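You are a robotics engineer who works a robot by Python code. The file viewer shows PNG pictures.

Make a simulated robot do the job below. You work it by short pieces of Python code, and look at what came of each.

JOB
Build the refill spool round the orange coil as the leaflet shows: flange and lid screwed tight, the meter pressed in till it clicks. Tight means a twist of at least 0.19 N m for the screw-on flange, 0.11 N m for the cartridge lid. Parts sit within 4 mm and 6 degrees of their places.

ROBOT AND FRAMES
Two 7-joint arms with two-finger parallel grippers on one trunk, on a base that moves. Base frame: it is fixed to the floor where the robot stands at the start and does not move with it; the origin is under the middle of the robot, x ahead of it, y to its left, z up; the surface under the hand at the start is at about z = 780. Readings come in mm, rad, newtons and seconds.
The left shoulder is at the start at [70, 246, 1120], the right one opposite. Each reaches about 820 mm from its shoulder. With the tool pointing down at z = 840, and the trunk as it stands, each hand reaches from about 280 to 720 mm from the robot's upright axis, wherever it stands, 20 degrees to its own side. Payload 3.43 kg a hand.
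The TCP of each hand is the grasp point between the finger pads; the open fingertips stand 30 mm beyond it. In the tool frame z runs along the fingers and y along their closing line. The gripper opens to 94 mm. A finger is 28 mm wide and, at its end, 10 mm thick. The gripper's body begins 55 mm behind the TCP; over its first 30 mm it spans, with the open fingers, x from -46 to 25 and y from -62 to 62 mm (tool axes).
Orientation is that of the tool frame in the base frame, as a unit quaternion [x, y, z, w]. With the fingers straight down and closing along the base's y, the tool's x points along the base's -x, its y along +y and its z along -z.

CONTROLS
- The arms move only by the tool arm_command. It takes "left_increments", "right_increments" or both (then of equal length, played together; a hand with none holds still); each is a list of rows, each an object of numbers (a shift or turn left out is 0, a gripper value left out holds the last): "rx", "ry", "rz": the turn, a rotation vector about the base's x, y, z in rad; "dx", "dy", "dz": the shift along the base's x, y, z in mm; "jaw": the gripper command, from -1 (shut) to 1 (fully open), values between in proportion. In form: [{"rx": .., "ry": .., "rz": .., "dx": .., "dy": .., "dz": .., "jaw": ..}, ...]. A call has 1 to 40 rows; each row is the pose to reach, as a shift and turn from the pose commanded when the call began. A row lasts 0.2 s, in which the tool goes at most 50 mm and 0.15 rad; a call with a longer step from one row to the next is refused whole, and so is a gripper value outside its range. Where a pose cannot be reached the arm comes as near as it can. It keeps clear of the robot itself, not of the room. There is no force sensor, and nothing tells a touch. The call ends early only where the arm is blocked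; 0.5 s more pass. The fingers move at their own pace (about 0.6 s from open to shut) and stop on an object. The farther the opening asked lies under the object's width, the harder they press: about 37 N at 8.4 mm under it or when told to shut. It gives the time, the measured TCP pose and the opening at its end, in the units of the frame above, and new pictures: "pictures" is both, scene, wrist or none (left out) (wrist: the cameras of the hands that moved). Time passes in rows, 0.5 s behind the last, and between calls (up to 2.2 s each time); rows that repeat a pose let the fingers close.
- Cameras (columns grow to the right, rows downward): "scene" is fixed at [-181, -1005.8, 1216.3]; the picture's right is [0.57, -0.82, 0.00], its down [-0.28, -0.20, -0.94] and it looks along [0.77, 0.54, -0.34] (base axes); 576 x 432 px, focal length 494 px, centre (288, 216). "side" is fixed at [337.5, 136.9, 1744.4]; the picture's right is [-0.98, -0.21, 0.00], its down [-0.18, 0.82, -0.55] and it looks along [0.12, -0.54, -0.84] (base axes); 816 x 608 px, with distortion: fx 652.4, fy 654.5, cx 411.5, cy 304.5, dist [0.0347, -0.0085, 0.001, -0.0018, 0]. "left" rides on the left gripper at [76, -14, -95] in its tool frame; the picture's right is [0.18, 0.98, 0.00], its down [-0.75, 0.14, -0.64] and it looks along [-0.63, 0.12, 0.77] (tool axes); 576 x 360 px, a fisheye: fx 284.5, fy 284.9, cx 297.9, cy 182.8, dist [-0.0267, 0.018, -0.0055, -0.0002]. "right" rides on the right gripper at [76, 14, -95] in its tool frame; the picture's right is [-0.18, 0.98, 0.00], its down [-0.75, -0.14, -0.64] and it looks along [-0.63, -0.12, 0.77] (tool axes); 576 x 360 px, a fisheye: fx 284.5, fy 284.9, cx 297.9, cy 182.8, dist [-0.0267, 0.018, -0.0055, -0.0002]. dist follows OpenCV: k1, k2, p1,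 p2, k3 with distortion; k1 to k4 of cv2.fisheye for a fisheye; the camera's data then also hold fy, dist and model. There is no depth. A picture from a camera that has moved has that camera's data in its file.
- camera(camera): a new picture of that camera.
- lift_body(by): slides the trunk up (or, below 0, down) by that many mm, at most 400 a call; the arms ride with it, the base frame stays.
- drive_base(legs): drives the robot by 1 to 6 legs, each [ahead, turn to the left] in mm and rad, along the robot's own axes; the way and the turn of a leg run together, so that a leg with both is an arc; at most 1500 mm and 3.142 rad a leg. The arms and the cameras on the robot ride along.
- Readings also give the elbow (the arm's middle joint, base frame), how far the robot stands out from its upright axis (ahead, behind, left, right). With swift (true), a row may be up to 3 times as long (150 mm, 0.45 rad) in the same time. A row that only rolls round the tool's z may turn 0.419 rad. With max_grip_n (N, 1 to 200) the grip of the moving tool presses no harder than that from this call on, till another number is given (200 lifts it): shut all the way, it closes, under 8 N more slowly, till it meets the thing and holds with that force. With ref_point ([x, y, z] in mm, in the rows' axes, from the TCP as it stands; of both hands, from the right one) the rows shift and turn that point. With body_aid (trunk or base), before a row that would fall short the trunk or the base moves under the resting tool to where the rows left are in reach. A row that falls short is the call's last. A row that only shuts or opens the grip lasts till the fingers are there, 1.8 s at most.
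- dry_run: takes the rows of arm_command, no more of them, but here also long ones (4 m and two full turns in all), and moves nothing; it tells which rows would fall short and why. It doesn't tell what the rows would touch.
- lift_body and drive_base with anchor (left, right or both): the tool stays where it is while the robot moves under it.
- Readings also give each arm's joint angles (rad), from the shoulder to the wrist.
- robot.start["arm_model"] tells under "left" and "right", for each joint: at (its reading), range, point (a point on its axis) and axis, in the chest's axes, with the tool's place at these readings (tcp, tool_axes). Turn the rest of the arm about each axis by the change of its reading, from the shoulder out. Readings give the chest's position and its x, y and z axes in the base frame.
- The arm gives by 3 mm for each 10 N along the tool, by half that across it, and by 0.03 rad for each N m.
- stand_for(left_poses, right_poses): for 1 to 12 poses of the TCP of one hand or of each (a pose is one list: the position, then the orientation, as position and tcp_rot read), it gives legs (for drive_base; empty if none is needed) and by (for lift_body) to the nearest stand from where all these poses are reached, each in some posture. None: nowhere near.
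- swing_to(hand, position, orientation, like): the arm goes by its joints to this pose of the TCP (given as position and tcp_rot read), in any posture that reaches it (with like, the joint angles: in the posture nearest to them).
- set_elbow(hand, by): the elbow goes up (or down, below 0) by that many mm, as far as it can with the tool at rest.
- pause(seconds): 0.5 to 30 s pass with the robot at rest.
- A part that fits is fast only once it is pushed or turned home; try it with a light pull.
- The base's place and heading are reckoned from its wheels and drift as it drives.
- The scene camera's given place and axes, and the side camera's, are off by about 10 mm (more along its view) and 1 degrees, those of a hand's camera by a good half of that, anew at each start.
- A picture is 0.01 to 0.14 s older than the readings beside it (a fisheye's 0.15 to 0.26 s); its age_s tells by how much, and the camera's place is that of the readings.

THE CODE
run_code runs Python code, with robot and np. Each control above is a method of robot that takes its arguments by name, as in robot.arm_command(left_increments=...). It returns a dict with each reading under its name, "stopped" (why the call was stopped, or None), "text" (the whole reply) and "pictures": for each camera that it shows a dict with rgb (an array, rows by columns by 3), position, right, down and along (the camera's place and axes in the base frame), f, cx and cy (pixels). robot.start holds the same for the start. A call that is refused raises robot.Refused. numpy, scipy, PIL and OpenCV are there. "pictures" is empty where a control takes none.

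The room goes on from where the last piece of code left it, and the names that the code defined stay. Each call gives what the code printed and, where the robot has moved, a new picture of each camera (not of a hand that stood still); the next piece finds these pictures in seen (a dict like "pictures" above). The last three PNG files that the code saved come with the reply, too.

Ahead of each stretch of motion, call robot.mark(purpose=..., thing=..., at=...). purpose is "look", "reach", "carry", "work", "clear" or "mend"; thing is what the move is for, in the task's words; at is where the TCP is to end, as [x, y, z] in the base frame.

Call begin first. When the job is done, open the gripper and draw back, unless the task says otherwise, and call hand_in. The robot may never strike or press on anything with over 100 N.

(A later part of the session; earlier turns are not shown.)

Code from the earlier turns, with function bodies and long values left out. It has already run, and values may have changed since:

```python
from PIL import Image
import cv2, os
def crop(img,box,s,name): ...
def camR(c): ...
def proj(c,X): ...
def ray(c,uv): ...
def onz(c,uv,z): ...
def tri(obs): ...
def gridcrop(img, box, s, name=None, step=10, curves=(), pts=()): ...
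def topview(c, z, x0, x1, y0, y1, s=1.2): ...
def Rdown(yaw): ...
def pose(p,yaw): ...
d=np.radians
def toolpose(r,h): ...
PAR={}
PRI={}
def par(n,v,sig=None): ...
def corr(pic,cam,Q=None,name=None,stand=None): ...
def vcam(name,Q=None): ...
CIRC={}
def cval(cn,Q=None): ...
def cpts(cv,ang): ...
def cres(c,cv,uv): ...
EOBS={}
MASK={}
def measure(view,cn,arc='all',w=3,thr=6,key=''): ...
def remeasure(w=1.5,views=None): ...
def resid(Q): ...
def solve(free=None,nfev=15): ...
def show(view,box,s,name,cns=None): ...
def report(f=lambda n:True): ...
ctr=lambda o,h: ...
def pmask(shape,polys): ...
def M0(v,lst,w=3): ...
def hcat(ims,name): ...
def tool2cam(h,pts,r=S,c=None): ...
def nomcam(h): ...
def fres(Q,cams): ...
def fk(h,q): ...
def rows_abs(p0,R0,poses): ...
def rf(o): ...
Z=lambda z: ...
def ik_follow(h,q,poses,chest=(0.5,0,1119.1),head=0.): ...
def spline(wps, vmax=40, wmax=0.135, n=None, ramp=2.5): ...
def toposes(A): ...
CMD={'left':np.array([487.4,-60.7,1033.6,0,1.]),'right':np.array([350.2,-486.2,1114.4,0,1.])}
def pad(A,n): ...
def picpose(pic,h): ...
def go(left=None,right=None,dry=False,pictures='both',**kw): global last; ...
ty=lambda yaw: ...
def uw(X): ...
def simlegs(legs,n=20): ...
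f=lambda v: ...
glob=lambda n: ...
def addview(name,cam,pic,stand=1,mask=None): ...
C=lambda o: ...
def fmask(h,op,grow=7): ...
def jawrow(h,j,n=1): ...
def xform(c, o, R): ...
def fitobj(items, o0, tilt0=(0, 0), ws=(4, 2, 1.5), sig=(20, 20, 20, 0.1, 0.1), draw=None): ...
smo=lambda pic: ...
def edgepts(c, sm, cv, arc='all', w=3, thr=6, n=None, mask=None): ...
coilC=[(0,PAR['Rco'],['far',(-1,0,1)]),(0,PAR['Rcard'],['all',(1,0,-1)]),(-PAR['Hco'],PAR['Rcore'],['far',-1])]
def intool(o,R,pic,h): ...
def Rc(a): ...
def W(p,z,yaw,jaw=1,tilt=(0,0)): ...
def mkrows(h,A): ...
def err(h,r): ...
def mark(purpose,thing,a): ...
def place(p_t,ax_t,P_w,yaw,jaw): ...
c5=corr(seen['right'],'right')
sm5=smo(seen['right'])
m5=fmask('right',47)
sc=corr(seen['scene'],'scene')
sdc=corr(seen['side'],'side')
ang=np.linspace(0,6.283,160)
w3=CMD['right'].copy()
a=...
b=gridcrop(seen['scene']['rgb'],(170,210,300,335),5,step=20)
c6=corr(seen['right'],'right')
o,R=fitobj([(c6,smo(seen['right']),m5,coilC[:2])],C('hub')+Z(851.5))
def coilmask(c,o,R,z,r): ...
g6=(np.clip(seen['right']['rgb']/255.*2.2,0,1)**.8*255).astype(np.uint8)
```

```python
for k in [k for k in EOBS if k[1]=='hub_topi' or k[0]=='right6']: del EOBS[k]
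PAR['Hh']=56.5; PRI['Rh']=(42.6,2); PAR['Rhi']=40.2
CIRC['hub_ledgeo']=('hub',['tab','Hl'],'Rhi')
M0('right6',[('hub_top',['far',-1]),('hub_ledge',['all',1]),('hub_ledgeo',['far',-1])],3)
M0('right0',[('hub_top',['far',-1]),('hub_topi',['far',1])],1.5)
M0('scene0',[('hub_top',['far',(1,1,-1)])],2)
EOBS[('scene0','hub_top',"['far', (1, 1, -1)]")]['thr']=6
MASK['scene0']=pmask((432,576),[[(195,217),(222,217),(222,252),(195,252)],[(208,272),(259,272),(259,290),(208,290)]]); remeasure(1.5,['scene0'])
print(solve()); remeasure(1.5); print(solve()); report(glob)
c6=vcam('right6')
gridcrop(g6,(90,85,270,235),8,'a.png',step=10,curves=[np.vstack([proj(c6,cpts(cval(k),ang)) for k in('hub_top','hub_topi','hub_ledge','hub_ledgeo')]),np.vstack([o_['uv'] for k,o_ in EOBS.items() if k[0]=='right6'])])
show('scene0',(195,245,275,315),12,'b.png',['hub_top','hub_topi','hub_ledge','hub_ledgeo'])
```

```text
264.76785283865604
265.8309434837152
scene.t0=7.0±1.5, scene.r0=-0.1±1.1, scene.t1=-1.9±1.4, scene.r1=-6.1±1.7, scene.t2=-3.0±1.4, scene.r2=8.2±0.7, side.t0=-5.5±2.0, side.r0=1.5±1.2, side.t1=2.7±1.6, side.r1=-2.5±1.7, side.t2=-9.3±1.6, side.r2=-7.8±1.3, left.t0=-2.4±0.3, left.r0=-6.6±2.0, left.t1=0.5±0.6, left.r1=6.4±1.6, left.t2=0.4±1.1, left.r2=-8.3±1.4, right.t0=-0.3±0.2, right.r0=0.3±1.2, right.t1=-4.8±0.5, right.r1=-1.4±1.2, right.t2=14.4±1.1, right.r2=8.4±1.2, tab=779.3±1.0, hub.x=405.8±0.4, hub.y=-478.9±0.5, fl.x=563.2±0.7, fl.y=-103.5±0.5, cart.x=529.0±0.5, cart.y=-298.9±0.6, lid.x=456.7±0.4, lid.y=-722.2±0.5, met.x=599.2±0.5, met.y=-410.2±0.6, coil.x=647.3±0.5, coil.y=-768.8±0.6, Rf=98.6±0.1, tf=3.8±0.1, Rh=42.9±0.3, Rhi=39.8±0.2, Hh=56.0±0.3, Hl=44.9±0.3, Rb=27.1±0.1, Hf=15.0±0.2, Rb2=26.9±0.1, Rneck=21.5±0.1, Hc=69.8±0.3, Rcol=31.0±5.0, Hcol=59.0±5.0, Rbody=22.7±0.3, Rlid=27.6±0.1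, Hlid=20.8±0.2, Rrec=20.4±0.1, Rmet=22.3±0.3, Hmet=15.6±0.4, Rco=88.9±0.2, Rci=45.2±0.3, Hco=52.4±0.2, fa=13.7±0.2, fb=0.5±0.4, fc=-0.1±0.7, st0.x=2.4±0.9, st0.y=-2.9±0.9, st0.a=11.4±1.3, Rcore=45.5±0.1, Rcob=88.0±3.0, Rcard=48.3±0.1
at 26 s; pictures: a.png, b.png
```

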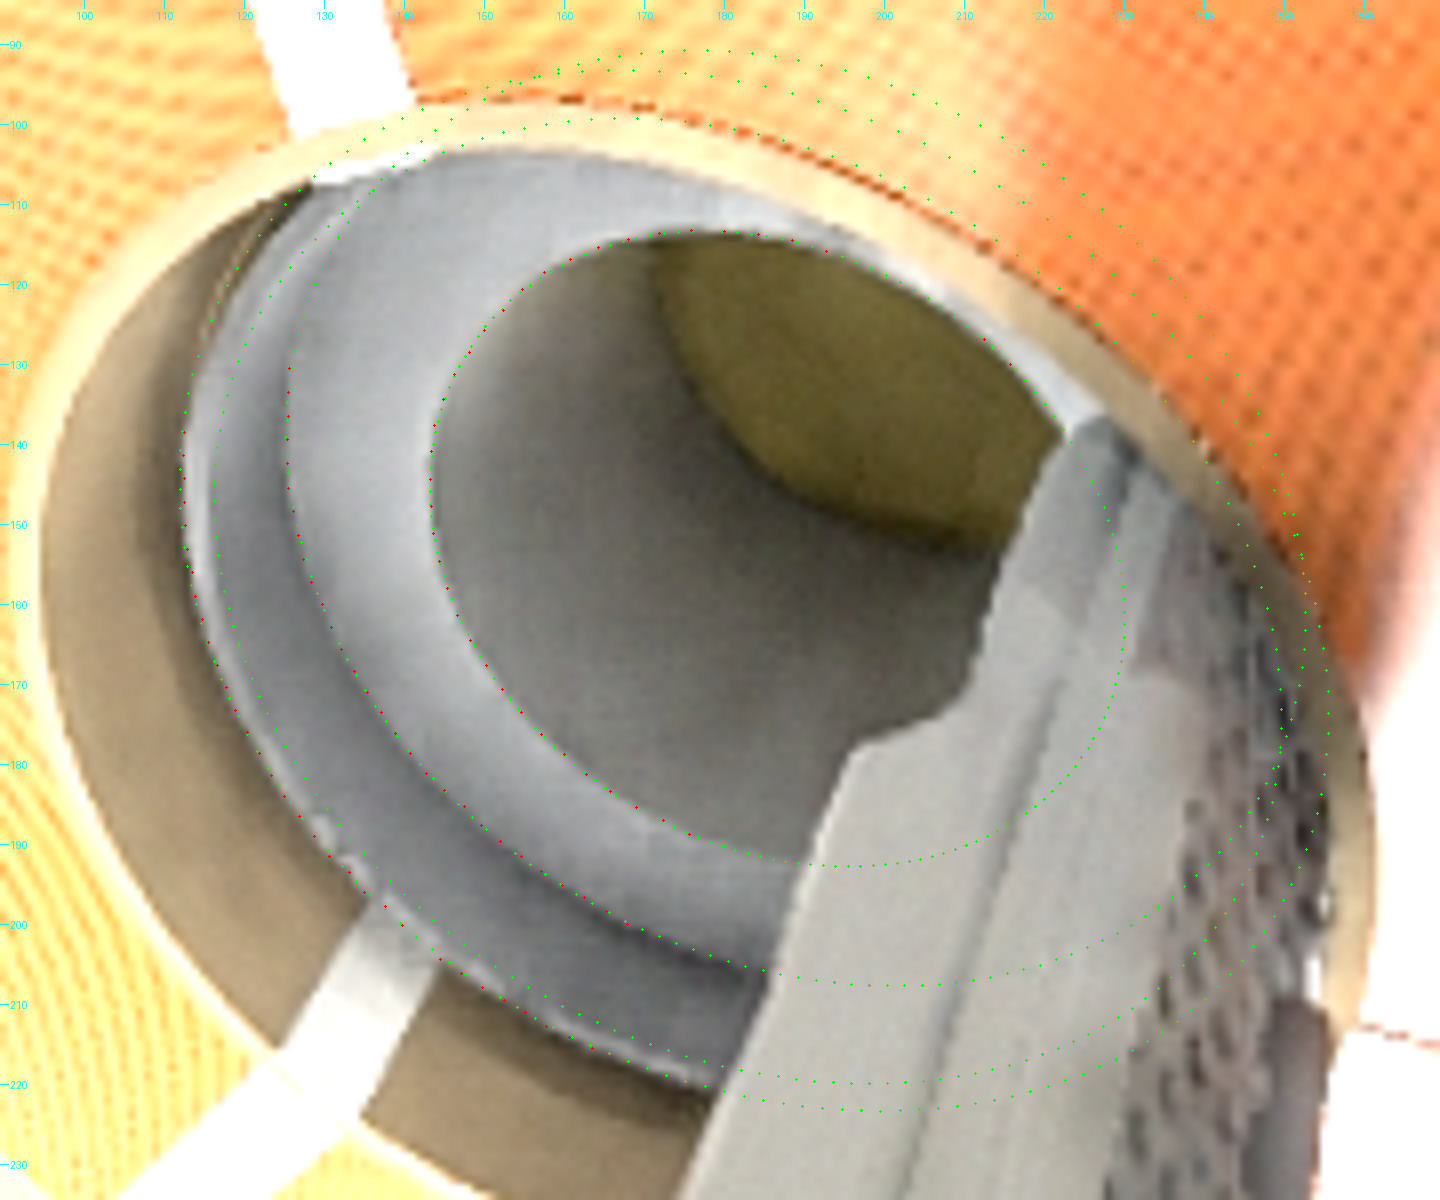

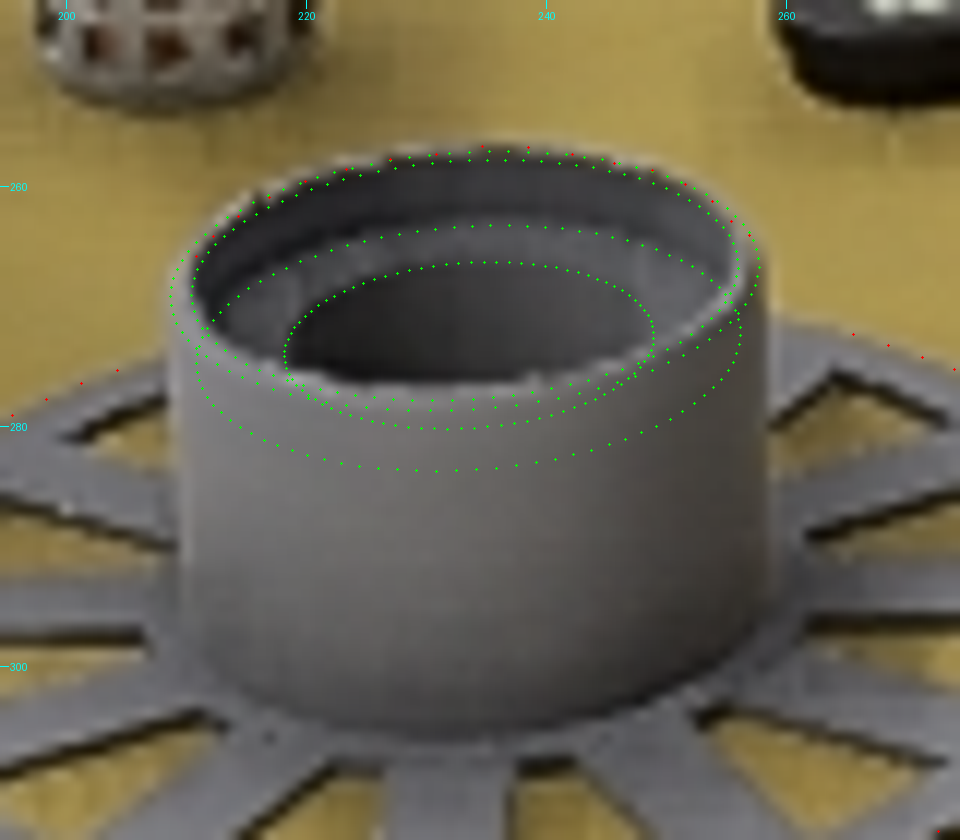

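```python
w4=CMD['right'].copy(); w4[2]=868.2
mark('carry','orange coil',w4)
r7=go(right=np.array([w4]*4),max_grip_n=3)
```

```text
t 28.8 rows 4 stopped None chest [105.0, -251.1, 1122.8]
right: cmd [ 339.97 -490.88  868.2 ] yaw 100.0 | dp [ 0.63 -0.32  0.8 ] drot(mrad) [-1.79 -3.14  6.8 ] open 13.9 q [2.758, -0.166, 0.422, 2.471, -0.112, -0.272, -1.429]
    by camera data: dp [0.27 0.09 0.29] drot [-0.95 -3.06  4.63]
at 29 s; pictures: scene, right, side
```

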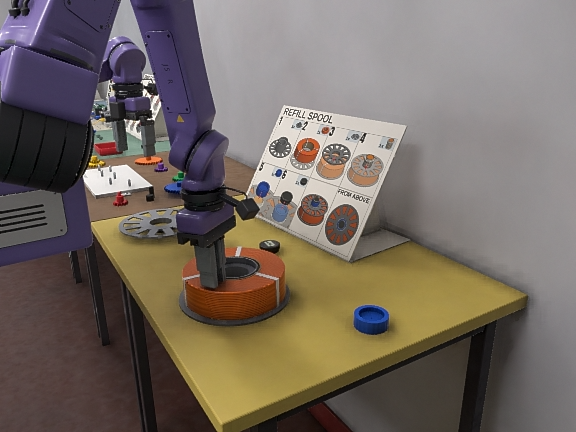

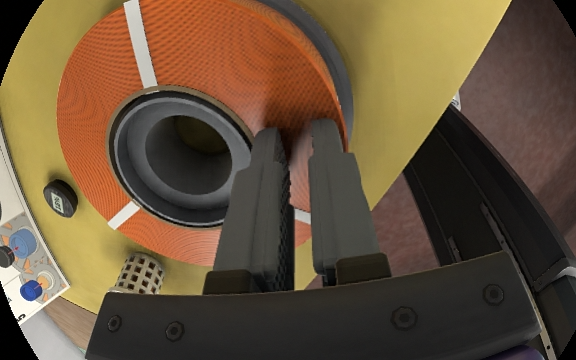

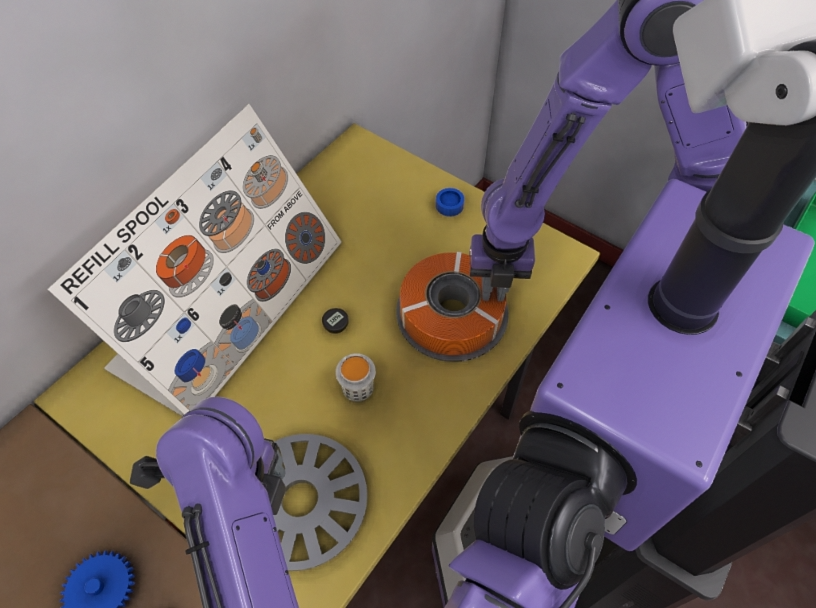

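```python
par('sp.x',PAR['hub.x'],3); par('sp.y',PAR['hub.y'],3); par('co2.x',PAR['hub.x'],3); par('co2.y',PAR['hub.y'],3); par('zco2',55.5,3)
for k in [k for k in CIRC if k.startswith('hub_')]: CIRC['sp_'+k[4:]]=('sp',)+CIRC[k][1:]
CIRC.update(co2_top=('co2',['tab','zco2'],'Rco'),co2_card=('co2',['tab','zco2'],'Rcard'),co2_core=('co2',['tab','zco2'],'Rcore'))
del EOBS[('scene0','hub_top',"['far', (1, 1, -1)]")]
M0('scene0',[('hub_topi',['far',1])],2)
addview('right7','right',seen['right'],mask=fmask('right',13.9,11)); addview('scene7','scene',seen['scene'],mask=pmask((432,576),[[(195,230),(228,230),(228,290),(195,290)]])); addview('side7','side',seen['side'],mask=pmask((608,816),[[(470,230),(535,230),(535,285),(508,302),(478,302)]]))
M0('right7',[('sp_top',['far',-1]),('sp_ledge',['all',1]),('sp_ledgeo',['far',-1]),('sp_rim',[(-175,-125),(1,1,-1)]),('co2_top',['far',(-1,0,1)]),('co2_card',['all',(1,0,-1)]),('met_top',['far',1])],3)
M0('scene7',[('sp_rim0',['near',(1,1,0)]),('sp_rim',['near',-1]),('co2_top','far')],2)
M0('side7',[('sp_rim0',['near',(1,1,0)]),('sp_rim',['near',-1]),('co2_top','far'),('co2_card',['all',(1,0,-1)]),('sp_ledge',['all',1])],2)
print(solve()); remeasure(1.5,['right7','scene7','side7']); print(solve()); report(glob)
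show('right7',(40,0,370,270),4.5,'a.png')
def vis(h,w,pts,op=94):
    n=corr(nomcam(h),h); R=Rc(w); uv=proj(n,R.inv().apply(pts-w[:3])); m=fmask(h,op)
    ok=(uv[:,0]>5)&(uv[:,0]<570)&(uv[:,1]>5)&(uv[:,1]<355); ok[ok]&=~m[uv[ok,1].astype(int),uv[ok,0].astype(int)]; return ok.mean()
rim=cpts((PAR['sp.x'],PAR['sp.y'],845,98),ang)
for z in(880,920,960,1000): print(z,[(y,round(vis('right',W(C('lid'),z,y),rim),2)) for y in range(60,200,15)])
```

```text
309.22796832464934
300.85970290961194
scene.t0=6.2±1.4, scene.r0=0.3±1.0, scene.t1=-1.5±1.3, scene.r1=-5.3±1.5, scene.t2=-3.2±1.3, scene.r2=8.3±0.7, side.t0=-5.9±1.9, side.r0=0.6±1.1, side.t1=1.5±1.5, side.r1=-2.1±1.6, side.t2=-10.3±1.5, side.r2=-7.1±1.2, left.t0=-2.4±0.3, left.r0=-6.1±2.0, left.t1=0.6±0.6, left.r1=6.1±1.6, left.t2=-0.1±1.1, left.r2=-7.9±1.4, right.t0=-0.3±0.2, right.r0=0.8±1.1, right.t1=-4.7±0.5, right.r1=-1.3±1.1, right.t2=14.0±1.0, right.r2=8.7±1.1, tab=779.4±1.0, hub.x=405.7±0.4, hub.y=-478.9±0.4, fl.x=563.5±0.6, fl.y=-103.5±0.5, cart.x=529.1±0.5, cart.y=-299.0±0.5, lid.x=456.4±0.4, lid.y=-722.3±0.5, met.x=599.3±0.4, met.y=-410.4±0.5, coil.x=646.9±0.4, coil.y=-769.0±0.6, Rf=98.7±0.1, tf=3.9±0.1, Rh=42.5±0.2, Rhi=39.8±0.1, Hh=57.2±0.3, Hl=45.7±0.2, Rb=27.0±0.1, Hf=15.0±0.2, Rb2=26.9±0.1, Rneck=21.6±0.1, Hc=69.9±0.3, Rcol=31.0±5.0, Hcol=59.0±5.0, Rbody=22.8±0.3, Rlid=27.6±0.1, Hlid=20.9±0.2, Rrec=20.4±0.1, Rmet=22.2±0.3, Hmet=15.8±0.3, Rco=88.8±0.2, Rci=45.3±0.3, Hco=52.6±0.2, fa=13.7±0.2, fb=0.7±0.3, fc=-0.1±0.7, st0.x=3.0±0.9, st0.y=-2.6±0.9, st0.a=10.8±1.3, Rcore=45.4±0.1, Rcob=88.0±3.0, Rcard=48.2±0.1, sp.x=405.4±0.4, sp.y=-478.7±0.4, co2.x=406.9±0.4, co2.y=-478.5±0.5, zco2=56.0±0.2
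880 [(60, np.float64(0.22)), (75, np.float64(0.0)), (90, np.float64(0.0)), (105, np.float64(0.0)), (120, np.float64(0.0)), (135, np.float64(0.02)), (150, np.float64(0.19)), (165, np.float64(0.44)), (180, np.float64(0.42)), (195, np.float64(0.56))]
920 [(60, np.float64(0.34)), (75, np.float64(0.16)), (90, np.float64(0.24)), (105, np.float64(0.32)), (120, np.float64(0.27)), (135, np.float64(0.18)), (150, np.float64(0.33)), (165, np.float64(0.44)), (180, np.float64(0.65)), (195, np.float64(0.71))]
960 [(60, np.float64(0.47)), (75, np.float64(0.28)), (90, np.float64(0.35)), (105, np.float64(0.57)), (120, np.float64(0.43)), (135, np.float64(0.29)), (150, np.float64(0.47)), (165, np.float64(0.46)), (180, np.float64(0.67)), (195, np.float64(1.0))]
1000 [(60, np.float64(0.53)), (75, np.float64(0.49)), (90, np.float64(0.62)), (105, np.float64(0.83)), (120, np.float64(0.82)), (135, np.float64(0.59)), (150, np.float64(0.59)), (165, np.float64(0.49)), (180, np.float64(0.67)), (195, np.float64(1.0))]
at 29 s; pictures: a.png
```

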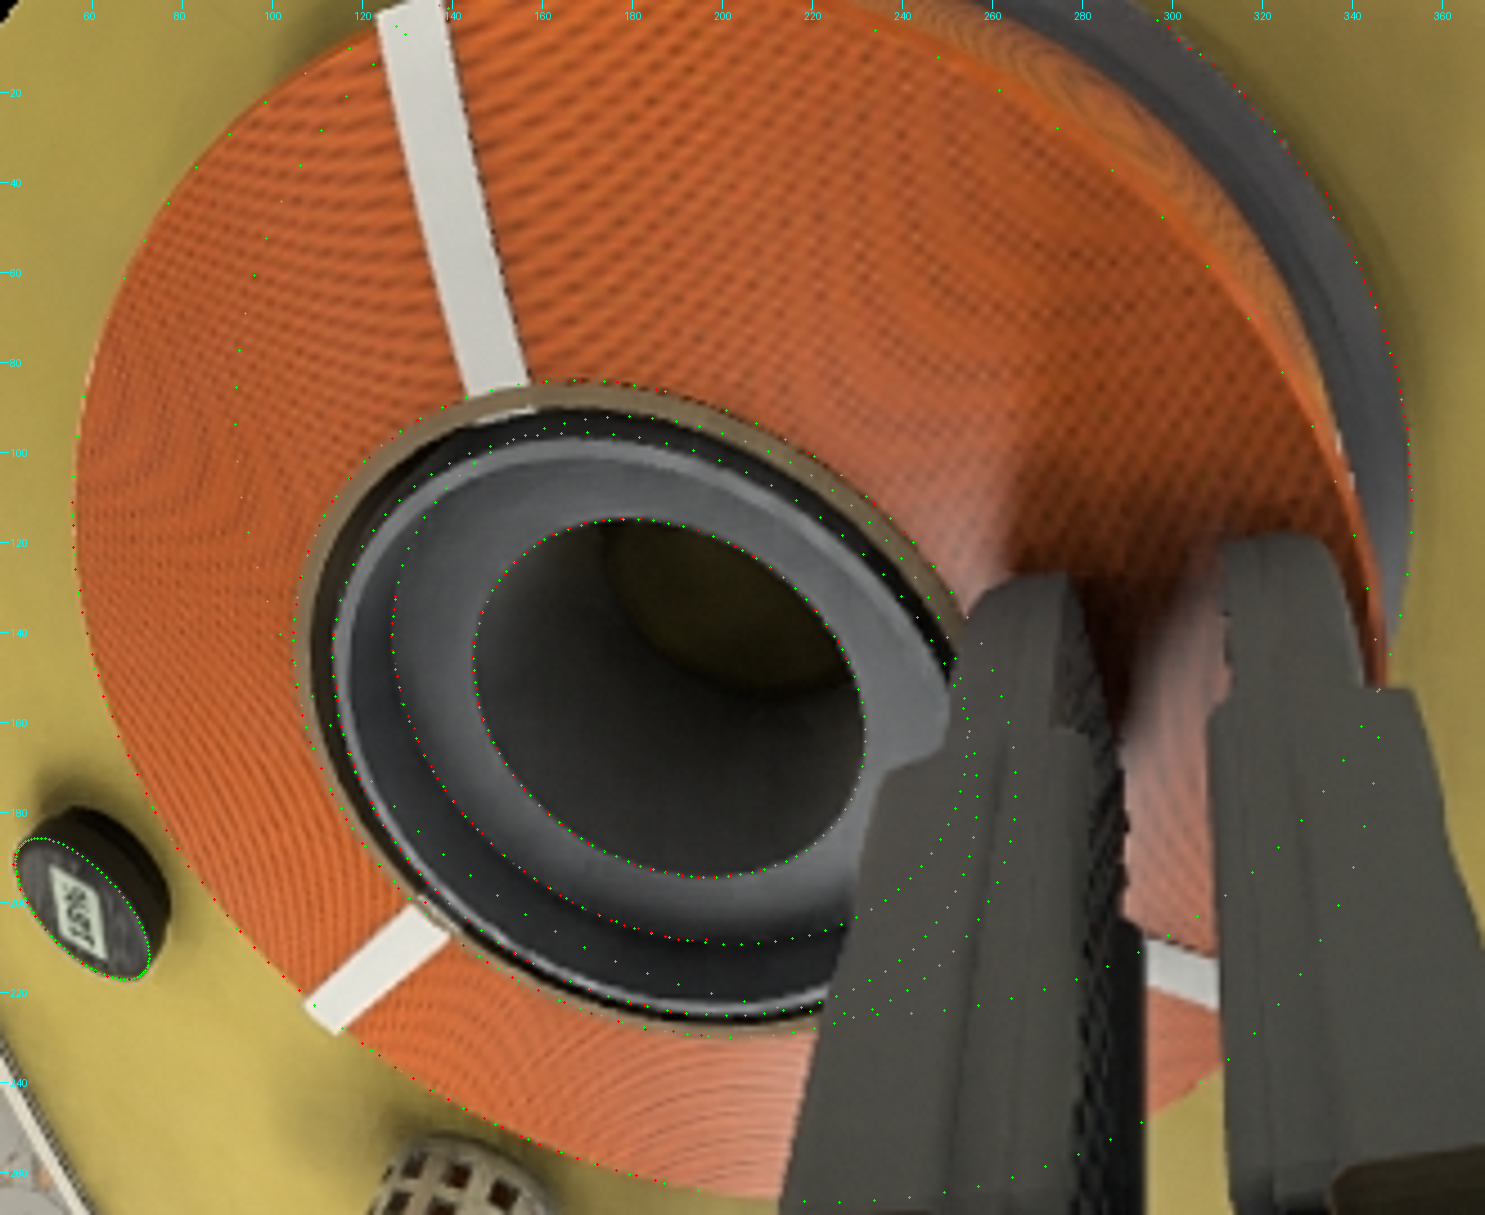

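```python
c0=CMD['right']
wr=W(C('lid'),975,108,1)
A=spline([c0,W(c0[:2]+[3,-6],905,101,-.2),W((385,-590),962,105,1),wr],vmax=42)
yl=200; flg=C('fl')-60.85*ty(d(yl)); zf=PAR['tab']+3.8+30; print(flg,zf)
wl=W(flg,zf,yl,.87)
B=spline([CMD['left'],W(flg,870,yl,.87),wl],vmax=34)
go(right=A,dry=True); go(left=B,dry=True)
mark('clear','orange coil',wr); r8=go(right=A,max_grip_n=200)
mark('reach','screw-on flange',wl); r9=go(left=B)
```

```text
[542.71 -46.31   0.  ] 813.2156093332355
dry 10 rows: every row is in reach
dry 8 rows: every row is in reach
t 31.7 rows 10 stopped None chest [104.1, -251.0, 1118.9]
right: cmd [ 456.42 -722.33  975.  ] yaw 108.0 | dp [-1.22  0.43 -0.  ] drot(mrad) [-0.73 -4.41  2.43] open 93.7 q [2.676, 0.337, 0.045, 1.805, -0.129, -1.054, -1.824]
    by camera data: dp [-1.53 -0.4   1.08] drot [ 1.78 -5.54 -0.13]
t 33.8 rows 8 stopped None chest [104.3, -250.9, 1118.9]
left: cmd [542.71 -46.31 813.22] yaw 200.0 | dp [0.19 0.51 0.68] drot(mrad) [-1.97 -0.35  0.63] open 88.2 q [2.496, 1.864, 0.325, 2.323, 0.609, 1.792, 0.794]
    by camera data: dp [-0.26  1.28  1.15] drot [-6.4   0.27  2.26]
at 34 s; pictures: scene, right, left, side
```

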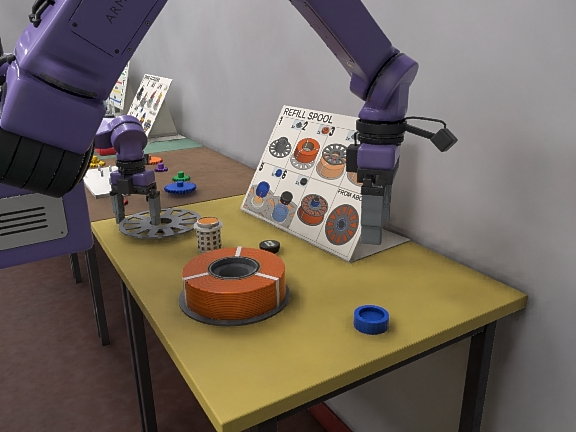

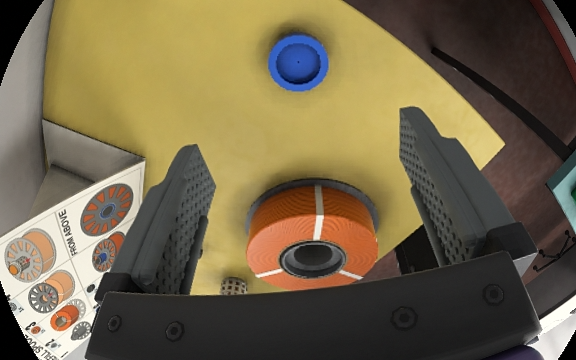

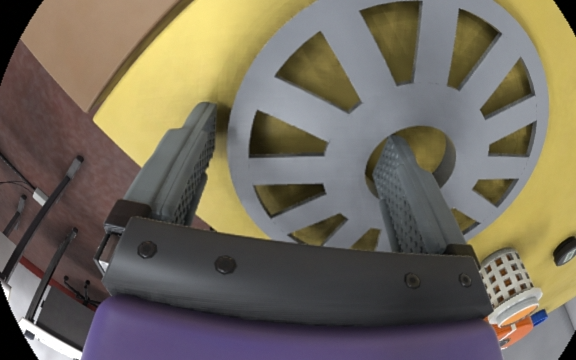

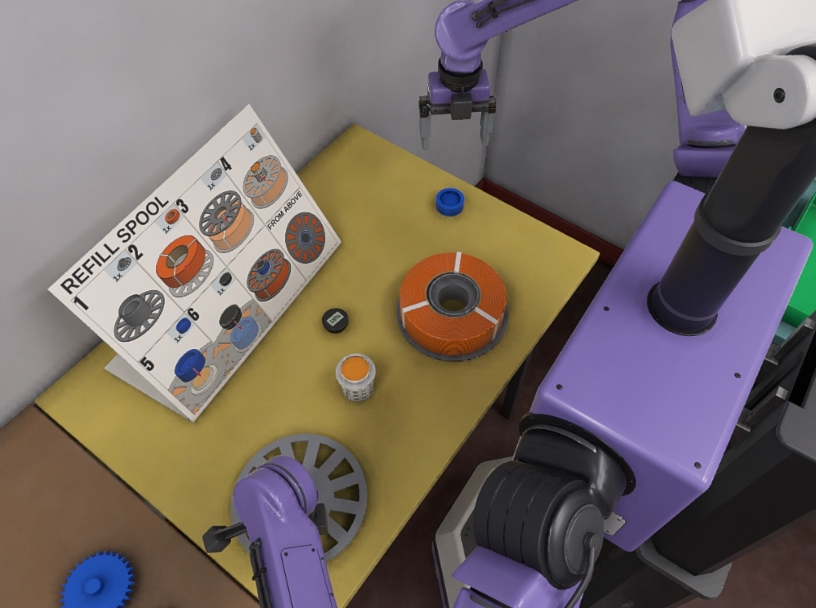

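```python
addview('left9','left',seen['left'],mask=fmask('left',88.2)); addview('right8','right',seen['right'],mask=fmask('right',94))
M0('left9',[('fl_rim',['all',(1,1,-2)]),('fl_hole',['far',1]),('fl_hole',['near',(-1,-1,2)]),('fl_hole0',['far',(-1,-1,0)])],4)
M0('right8',[('lid_top','far'),'lid_rec',('lid_bot','near'),('sp_rim',['near',-1]),('sp_rim0',['near',(1,1,0)]),('co2_card',['all',(1,0,-1)]),('sp_ledge',['far',1])],2)
print(solve()); remeasure(1.5,['left9','right8']); print(solve()); report(glob); report(lambda n:n.startswith('left9'))
show('left9',(200,0,576,330),4,'a.png',list(CIRC)); show('right8',(220,20,400,300),5,'b.png')
flC=[(0,PAR['Rf'],['all',(1,1,-2)]),(0,PAR['Rb2'],['far',1]),(0,PAR['Rb2'],['near',(-1,-1,2)])]
o,R=fitobj([(corr(seen['left'],'left'),smo(seen['left']),MASK['left9'],flC)],C('fl')+Z(794.4)); intool(o,R,seen['left'],'left')
```

```text
332.02168807180027
334.20234665237
scene.t0=5.6±1.3, scene.r0=0.2±0.9, scene.t1=-1.5±1.3, scene.r1=-4.7±1.4, scene.t2=-3.3±1.2, scene.r2=8.4±0.6, side.t0=-6.3±1.8, side.r0=0.6±1.0, side.t1=1.7±1.4, side.r1=-1.8±1.5, side.t2=-10.4±1.4, side.r2=-6.7±1.1, left.t0=-2.3±0.3, left.r0=-4.5±1.7, left.t1=0.8±0.6, left.r1=5.7±1.4, left.t2=0.1±1.0, left.r2=-7.7±1.3, right.t0=-0.4±0.2, right.r0=1.9±1.0, right.t1=-4.6±0.5, right.r1=-1.3±1.0, right.t2=14.3±0.9, right.r2=9.1±1.0, tab=779.1±0.9, hub.x=405.7±0.3, hub.y=-478.7±0.4, fl.x=563.8±0.5, fl.y=-103.3±0.4, cart.x=529.4±0.4, cart.y=-298.8±0.4, lid.x=456.4±0.4, lid.y=-722.3±0.4, met.x=599.4±0.4, met.y=-410.3±0.4, coil.x=646.9±0.4, coil.y=-769.1±0.6, Rf=98.7±0.1, tf=3.9±0.1, Rh=42.5±0.2, Rhi=39.7±0.1, Hh=57.4±0.2, Hl=45.9±0.2, Rb=27.0±0.1, Hf=14.9±0.1, Rb2=26.9±0.1, Rneck=21.6±0.1, Hc=70.1±0.3, Rcol=31.0±5.0, Hcol=59.0±5.0, Rbody=22.7±0.3, Rlid=27.6±0.1, Hlid=21.0±0.2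, Rrec=20.5±0.1, Rmet=22.2±0.3, Hmet=15.9±0.3, Rco=88.7±0.2, Rci=45.3±0.3, Hco=52.7±0.2, fa=13.7±0.2, fb=0.6±0.3, fc=-0.1±0.7, st0.x=3.4±0.8, st0.y=-2.3±0.8, st0.a=10.5±1.2, Rcore=45.4±0.1, Rcob=88.0±3.0, Rcard=48.2±0.1, sp.x=405.4±0.3, sp.y=-478.4±0.4, co2.x=406.9±0.3, co2.y=-478.2±0.4, zco2=56.3±0.2
left9.t0=-0.1±0.4, left9.r0=0.2±1.3, left9.t1=0.5±0.4, left9.r1=-0.6±1.3, left9.t2=0.1±0.4, left9.r2=-0.2±1.4
obj [ 564.33 -103.21  793.75] tilt mrad [-3.9   2.19] ± [0.08 0.08 0.12] [2.2  2.73] res [(38, 0.01, 0.02), (9, -0.01, 0.03), (29, 0.02, 0.04)]
  in tool [ 0.57 62.04 20.99] axis [    0.95     3.01 -1000.  ]
at 34 s; pictures: a.png, b.png
```

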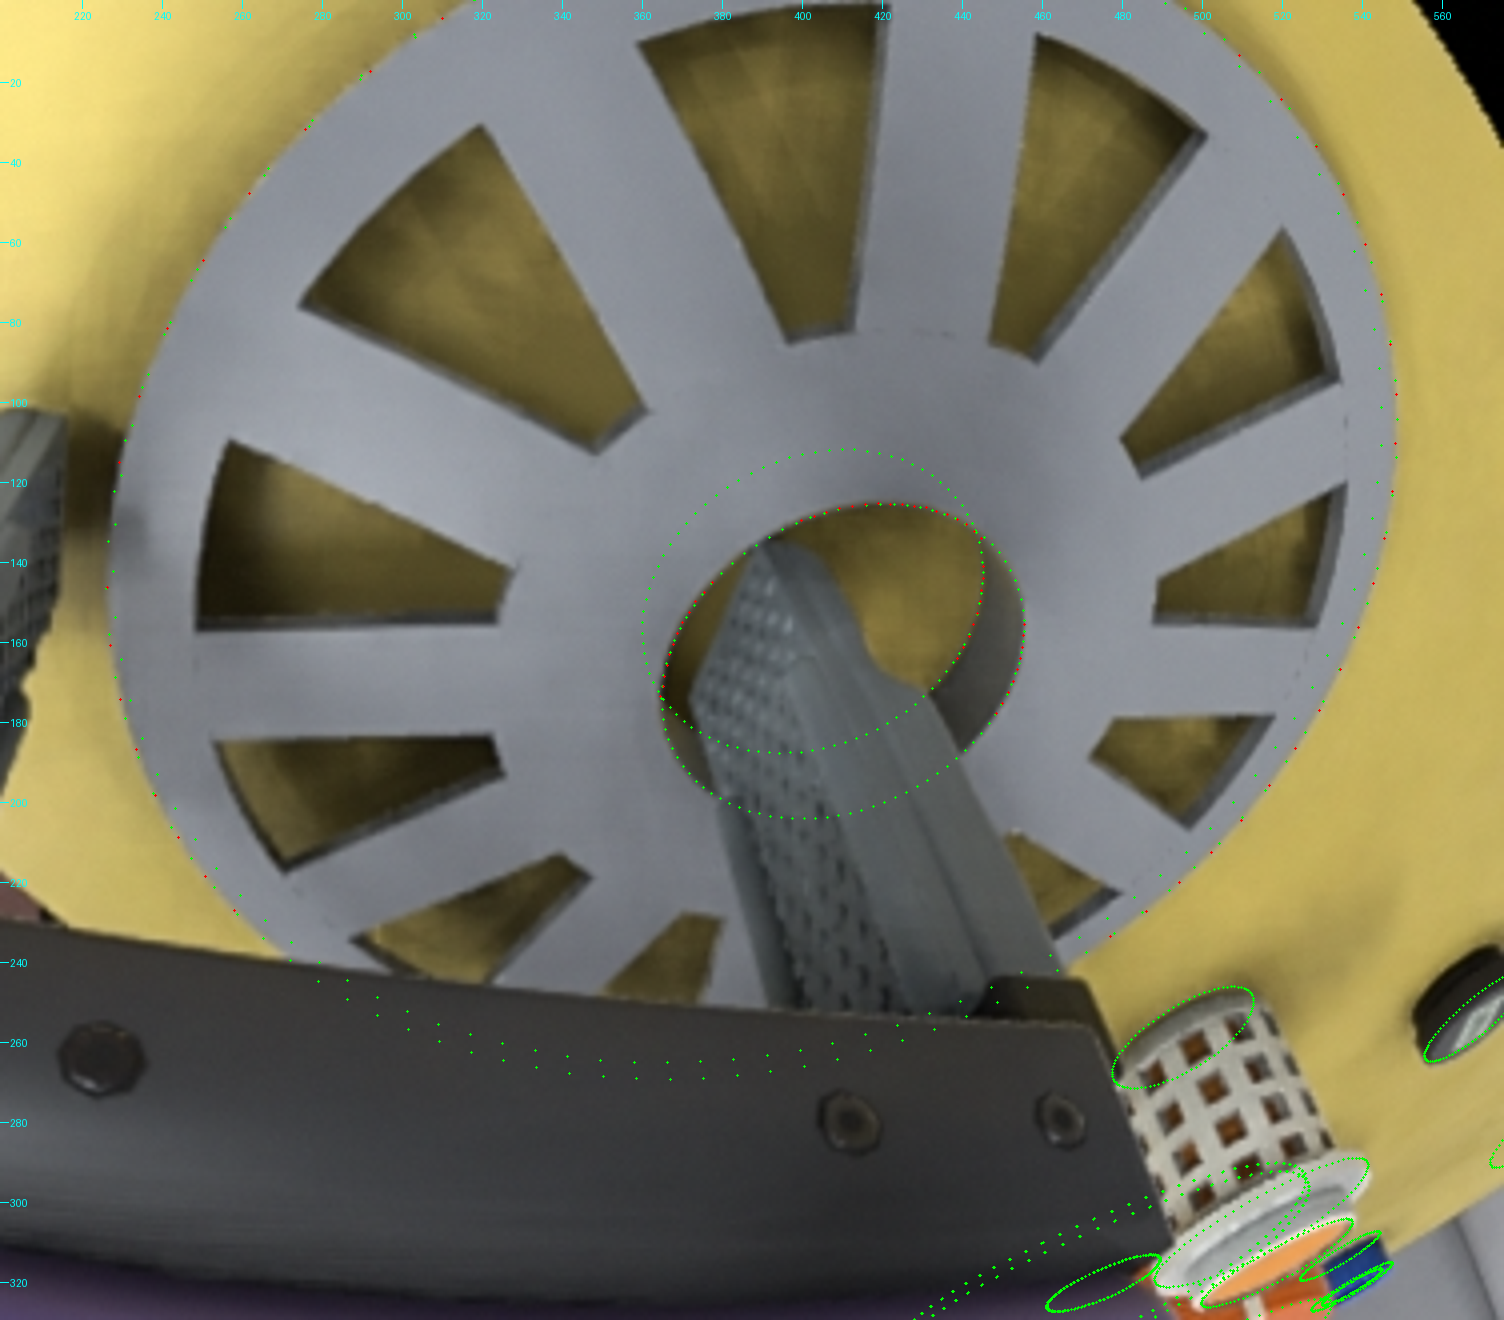

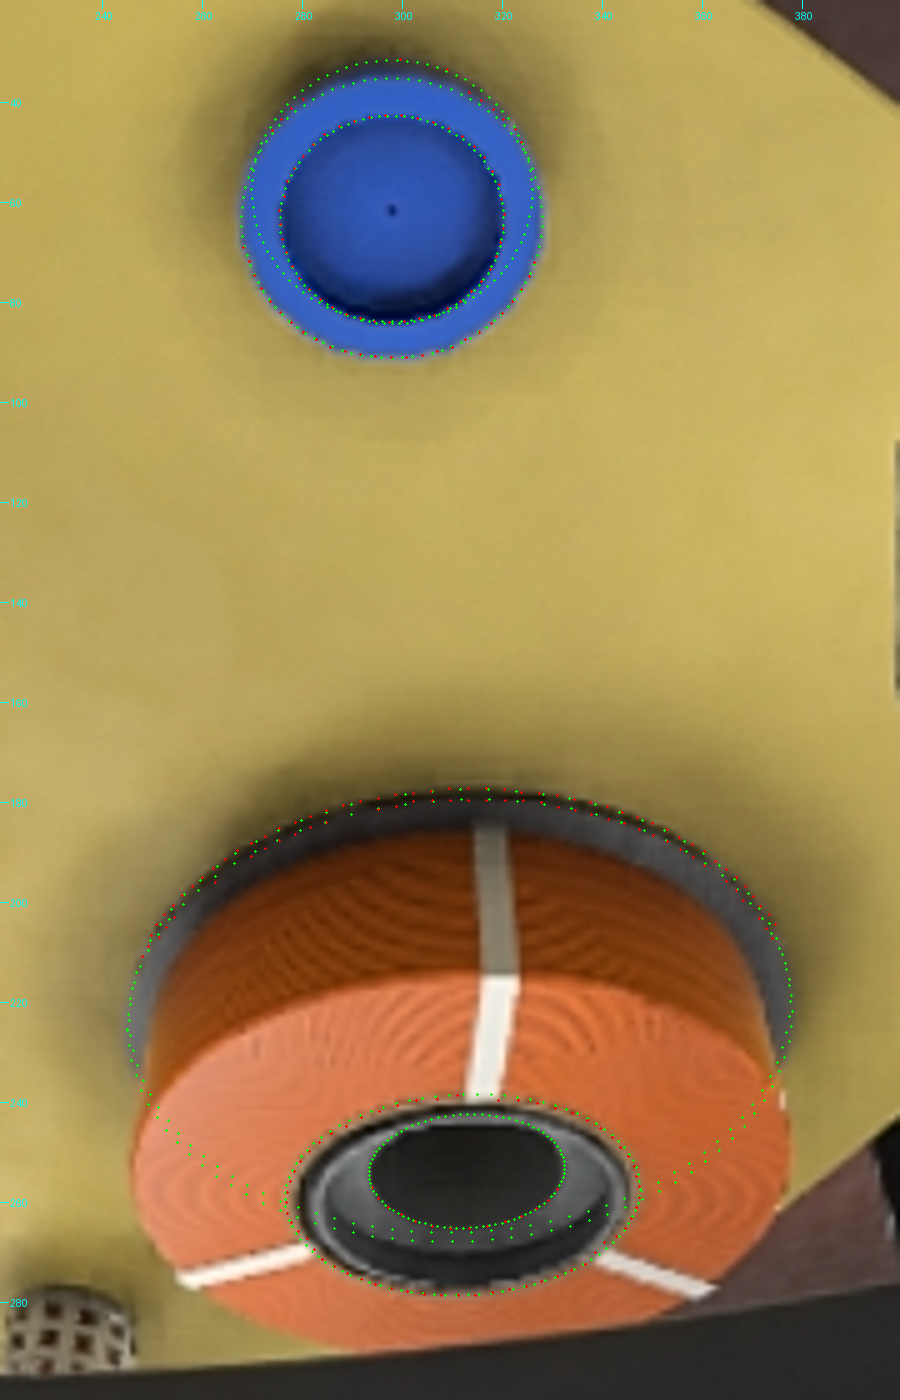

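```python
r10=go(left=jawrow('left',-1),pictures='wrist')
pic=r10['pictures']['left']; mL=fmask('left',r10['left_opening'])
o,R=fitobj([(corr(pic,'left'),smo(pic),mL,flC)],C('fl')+Z(794)); fa_t,fax_t=intool(o,R,pic,'left')
SP=C('sp')
def flpose(ctr,ztop,yaw): 
    w=W((0,0),0,yaw,-1); w[:3]=np.array([ctr[0],ctr[1],ztop])-Rc(w).apply(fa_t); return w
for yh in(235,245,255):
    B=spline([CMD['left'],flpose(C('fl')+[-3,-8,0],860,201),flpose(C('fl')*.7+SP*.3,888,200+(yh-200)*.3),flpose(C('fl')*.15+SP*.85,880,200+(yh-200)*.9),flpose(SP,860,yh)],vmax=38,ramp=3)
    q=ik_follow('left',r10['left_joint angles'],[(a[:3],Rc(a)) for a in B],r10['chest position'],d(-21.3)); print(yh,q[-1])
    go(left=np.vstack([B]+[flpose(SP,845,y) for y in np.arange(yh,yh-331,-30)]),dry=True)
```

```text
t 34.7 rows 1 stopped None chest [104.2, -250.9, 1118.9]
left: cmd [542.71 -46.31 813.22] yaw 200.0 | dp [0.39 0.61 0.58] drot(mrad) [-3.59 -2.66  0.63] open 74.3 q [2.496, 1.866, 0.325, 2.323, 0.607, 1.792, 0.794]
    by camera data: dp [-0.14  1.3   1.01] drot [-6.84 -0.68  2.82]
obj [ 563.06 -102.17  794.91] tilt mrad [-3.61  4.73] ± [0.07 0.1  0.12] [2.18 2.52] res [(33, -0.0, 0.02), (11, -0.01, 0.02), (16, 0.0, 0.02)]
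  in tool [-0.43 60.6  19.72] axis [   3.97    4.91 -999.98]
235 [ 1.95 -0.02  1.19  1.91  1.47  1.3   2.76  0.  ]
dry 29 rows: every row is in reach
245 [ 1.93 -0.05  1.2   1.87  1.47  1.31  2.94  0.  ]
dry 29 rows: every row is in reach
255 [ 1.69 -0.01  1.35  1.84  1.16  1.59  3.    0.  ]
dry 29 rows: every row is in reach
at 35 s; pictures: scene, left, side
```

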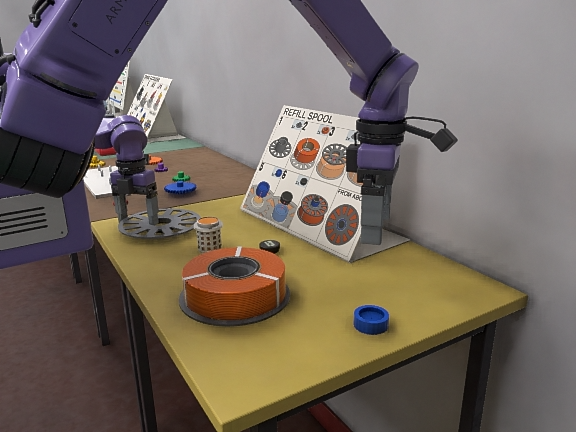

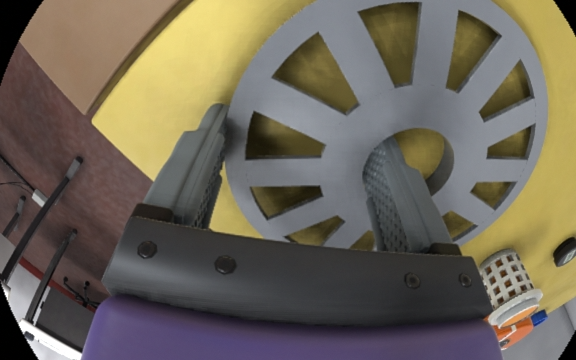

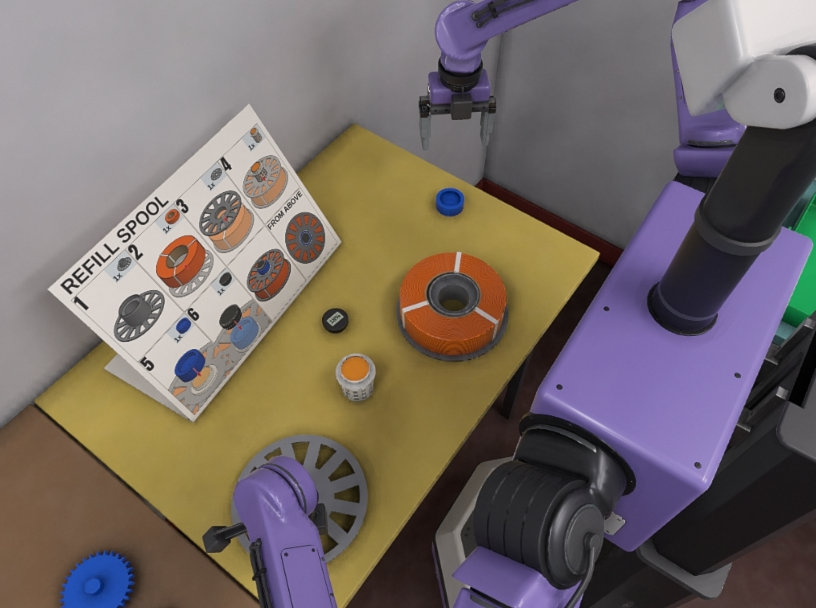

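```python
yh=235
wend=flpose(SP,859.5,yh)
B=spline([CMD['left'],flpose(C('fl')+[-3,-8,0],860,201),flpose(C('fl')*.7+SP*.3,888,200+(yh-200)*.3),flpose(C('fl')*.15+SP*.85,880,200+(yh-200)*.9),wend],vmax=36,ramp=3)
mark('carry','screw-on flange',wend); r11=go(left=B)
pr11=robot.camera(camera='right')['pictures']['right']
Image.fromarray(pr11['rgb']).crop((200,140,420,310)).resize((1100,850),Image.BICUBIC).save('a.png')
```

```text
t 38.8 rows 18 stopped None chest [104.6, -252.2, 1119.7]
left: cmd [ 356.06 -443.29  879.22] yaw 235.0 | dp [ 0.04 -0.41  0.78] drot(mrad) [-2.63 -3.62  3.15] open 74.2 q [1.876, 0.009, 1.23, 1.918, 1.368, 1.372, 2.763]
    by camera data: dp [-2.29  1.48  0.13] drot [-2.71 -4.31  2.85]
at 39 s; pictures: scene, left, side, a.png
```

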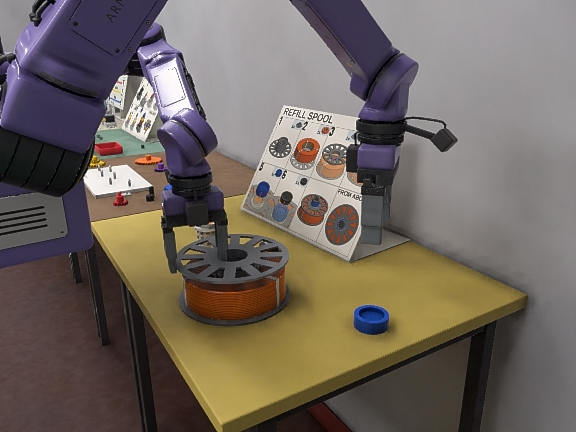

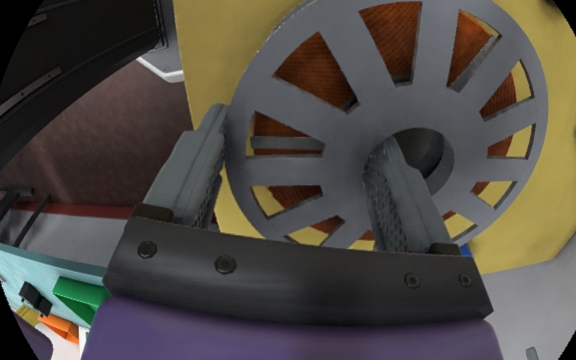

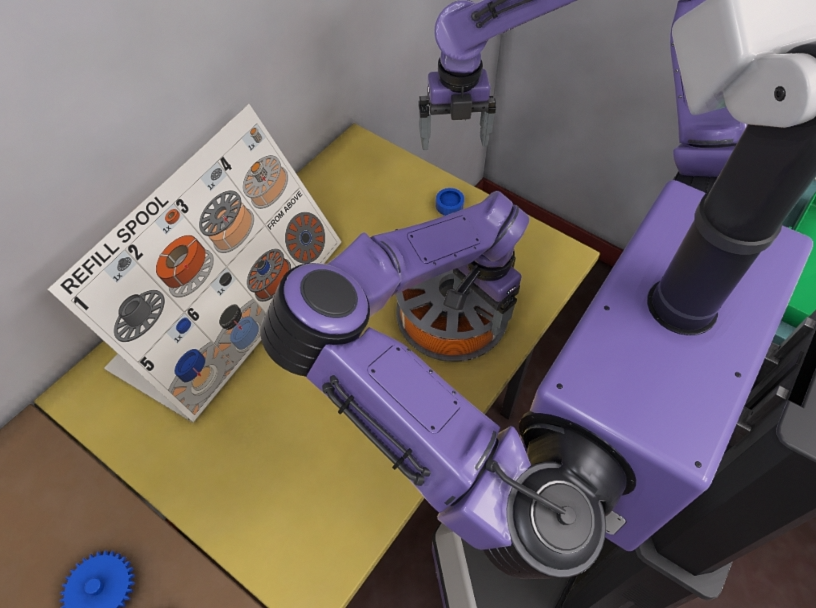

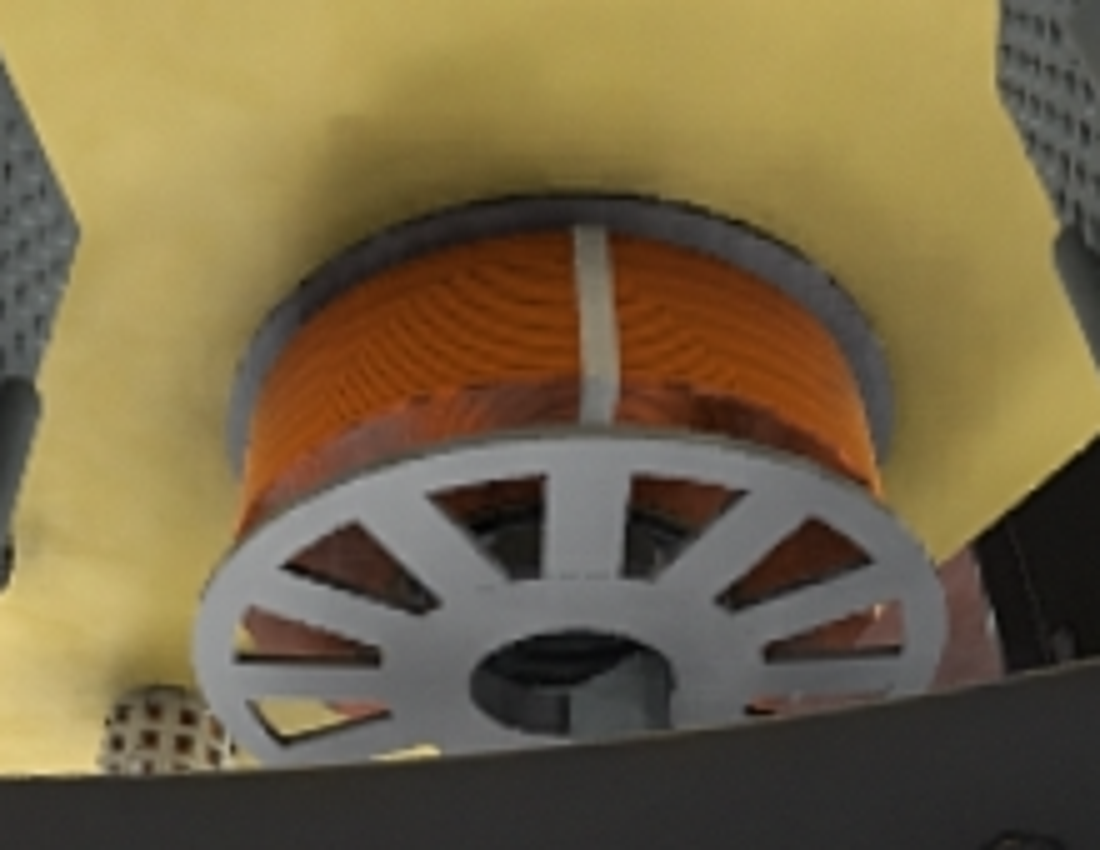

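```python
def winmask(c,o,R,phase=None):
    pass
pl=seen['left']; cl=corr(pl,'left'); sml=smo(pl)
o,R=fitobj([(cl,sml,mL,[(0,PAR['Rf'],['all',(1,1,-2)]),(0,PAR['Rb2'],['near',1]),(0,PAR['Rb2'],['far',1])])],SP+Z(859.5)); intool(o,R,pl,'left')
mR=fmask('right',94)
addview('right11','right',pr11,mask=mR)
M0('right11',[('lid_top','far'),'lid_rec',('sp_rim',['near',-1]),('sp_rim0',['near',(1,1,0)])],2)
solve(lambda n:n.startswith('right11')); report(lambda n:n.startswith('right11'))
ufR=[(0,PAR['Rf'],[(-200,20),-1]),(0,PAR['Rb2'],['near',1])]
o1,R1=fitobj([(vcam('right11'),smo(pr11),mR,[(0,PAR['Rf'],['near',-1]),(0,PAR['Rf'],[(-30,20),(1,1,-2)]),(0,PAR['Rf'],[(150,200),(1,1,-2)]),(0,PAR['Rb2'],['all',1])])],SP+Z(859.5),ws=(2.5,1.5,1.5),draw=(0,(220,150,410,310),6,'a.png'))
sc=corr(seen['scene'],'scene'); sdc=corr(seen['side'],'side')
ms=pmask((432,576),[[(160,180),(232,180),(232,258),(215,258),(215,232),(180,232),(180,275),(163,275)]])
o2,R2=fitobj([(sc,smo(seen['scene']),ms,[(0,PAR['Rf'],['far',(1,1,-2)]),(0,PAR['Rf'],['near',-1])])],SP+Z(859.5),ws=(2.5,1.5,1.5),draw=(0,(165,220,300,335),9,'b.png'))
gl=(np.clip(pl['rgb']/255.*1.6,0,1)**.8*255).astype(np.uint8)
gridcrop(gl,(225,0,560,260),4.4,'c.png',step=20,curves=[np.vstack([proj(cl,cpts(cval(k),ang)) for k in('sp_ledge','sp_bore0','co2_top','co2_card','sp_rim')])])
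print(SP)
```

```text
obj [ 403.54 -476.67  859.82] tilt mrad [-3.26  0.97] ± [0.09 0.1  0.12] [2.53 2.12] res [(32, 0.02, 0.03), (16, 0.01, 0.07), (11, -0.05, 0.06)]
  in tool [-0.19 60.67 19.84] axis [   3.47    4.03 -999.99]
right11.t0=-0.2±0.3, right11.r0=1.2±1.1, right11.t1=-0.5±0.4, right11.r1=-0.0±1.1, right11.t2=0.6±0.4, right11.r2=-0.6±1.1
obj [ 405.24 -478.34  861.52] tilt mrad [3.72 7.51] ± [0.14 0.85 0.59] [5.09 4.28] res [(48, 0.09, 0.19), (12, -0.02, 0.04), (21, 0.05, 0.09)]
obj [ 395.22 -483.38  863.42] tilt mrad [ -6.13 -15.53] ± [4.92 3.98 2.91] [4.97 4.94] res [(27, -0.01, 0.06), (34, 0.01, 0.46)]
[ 405.45 -478.4     0.  ]
at 39 s; pictures: a.png, b.png, c.png
```

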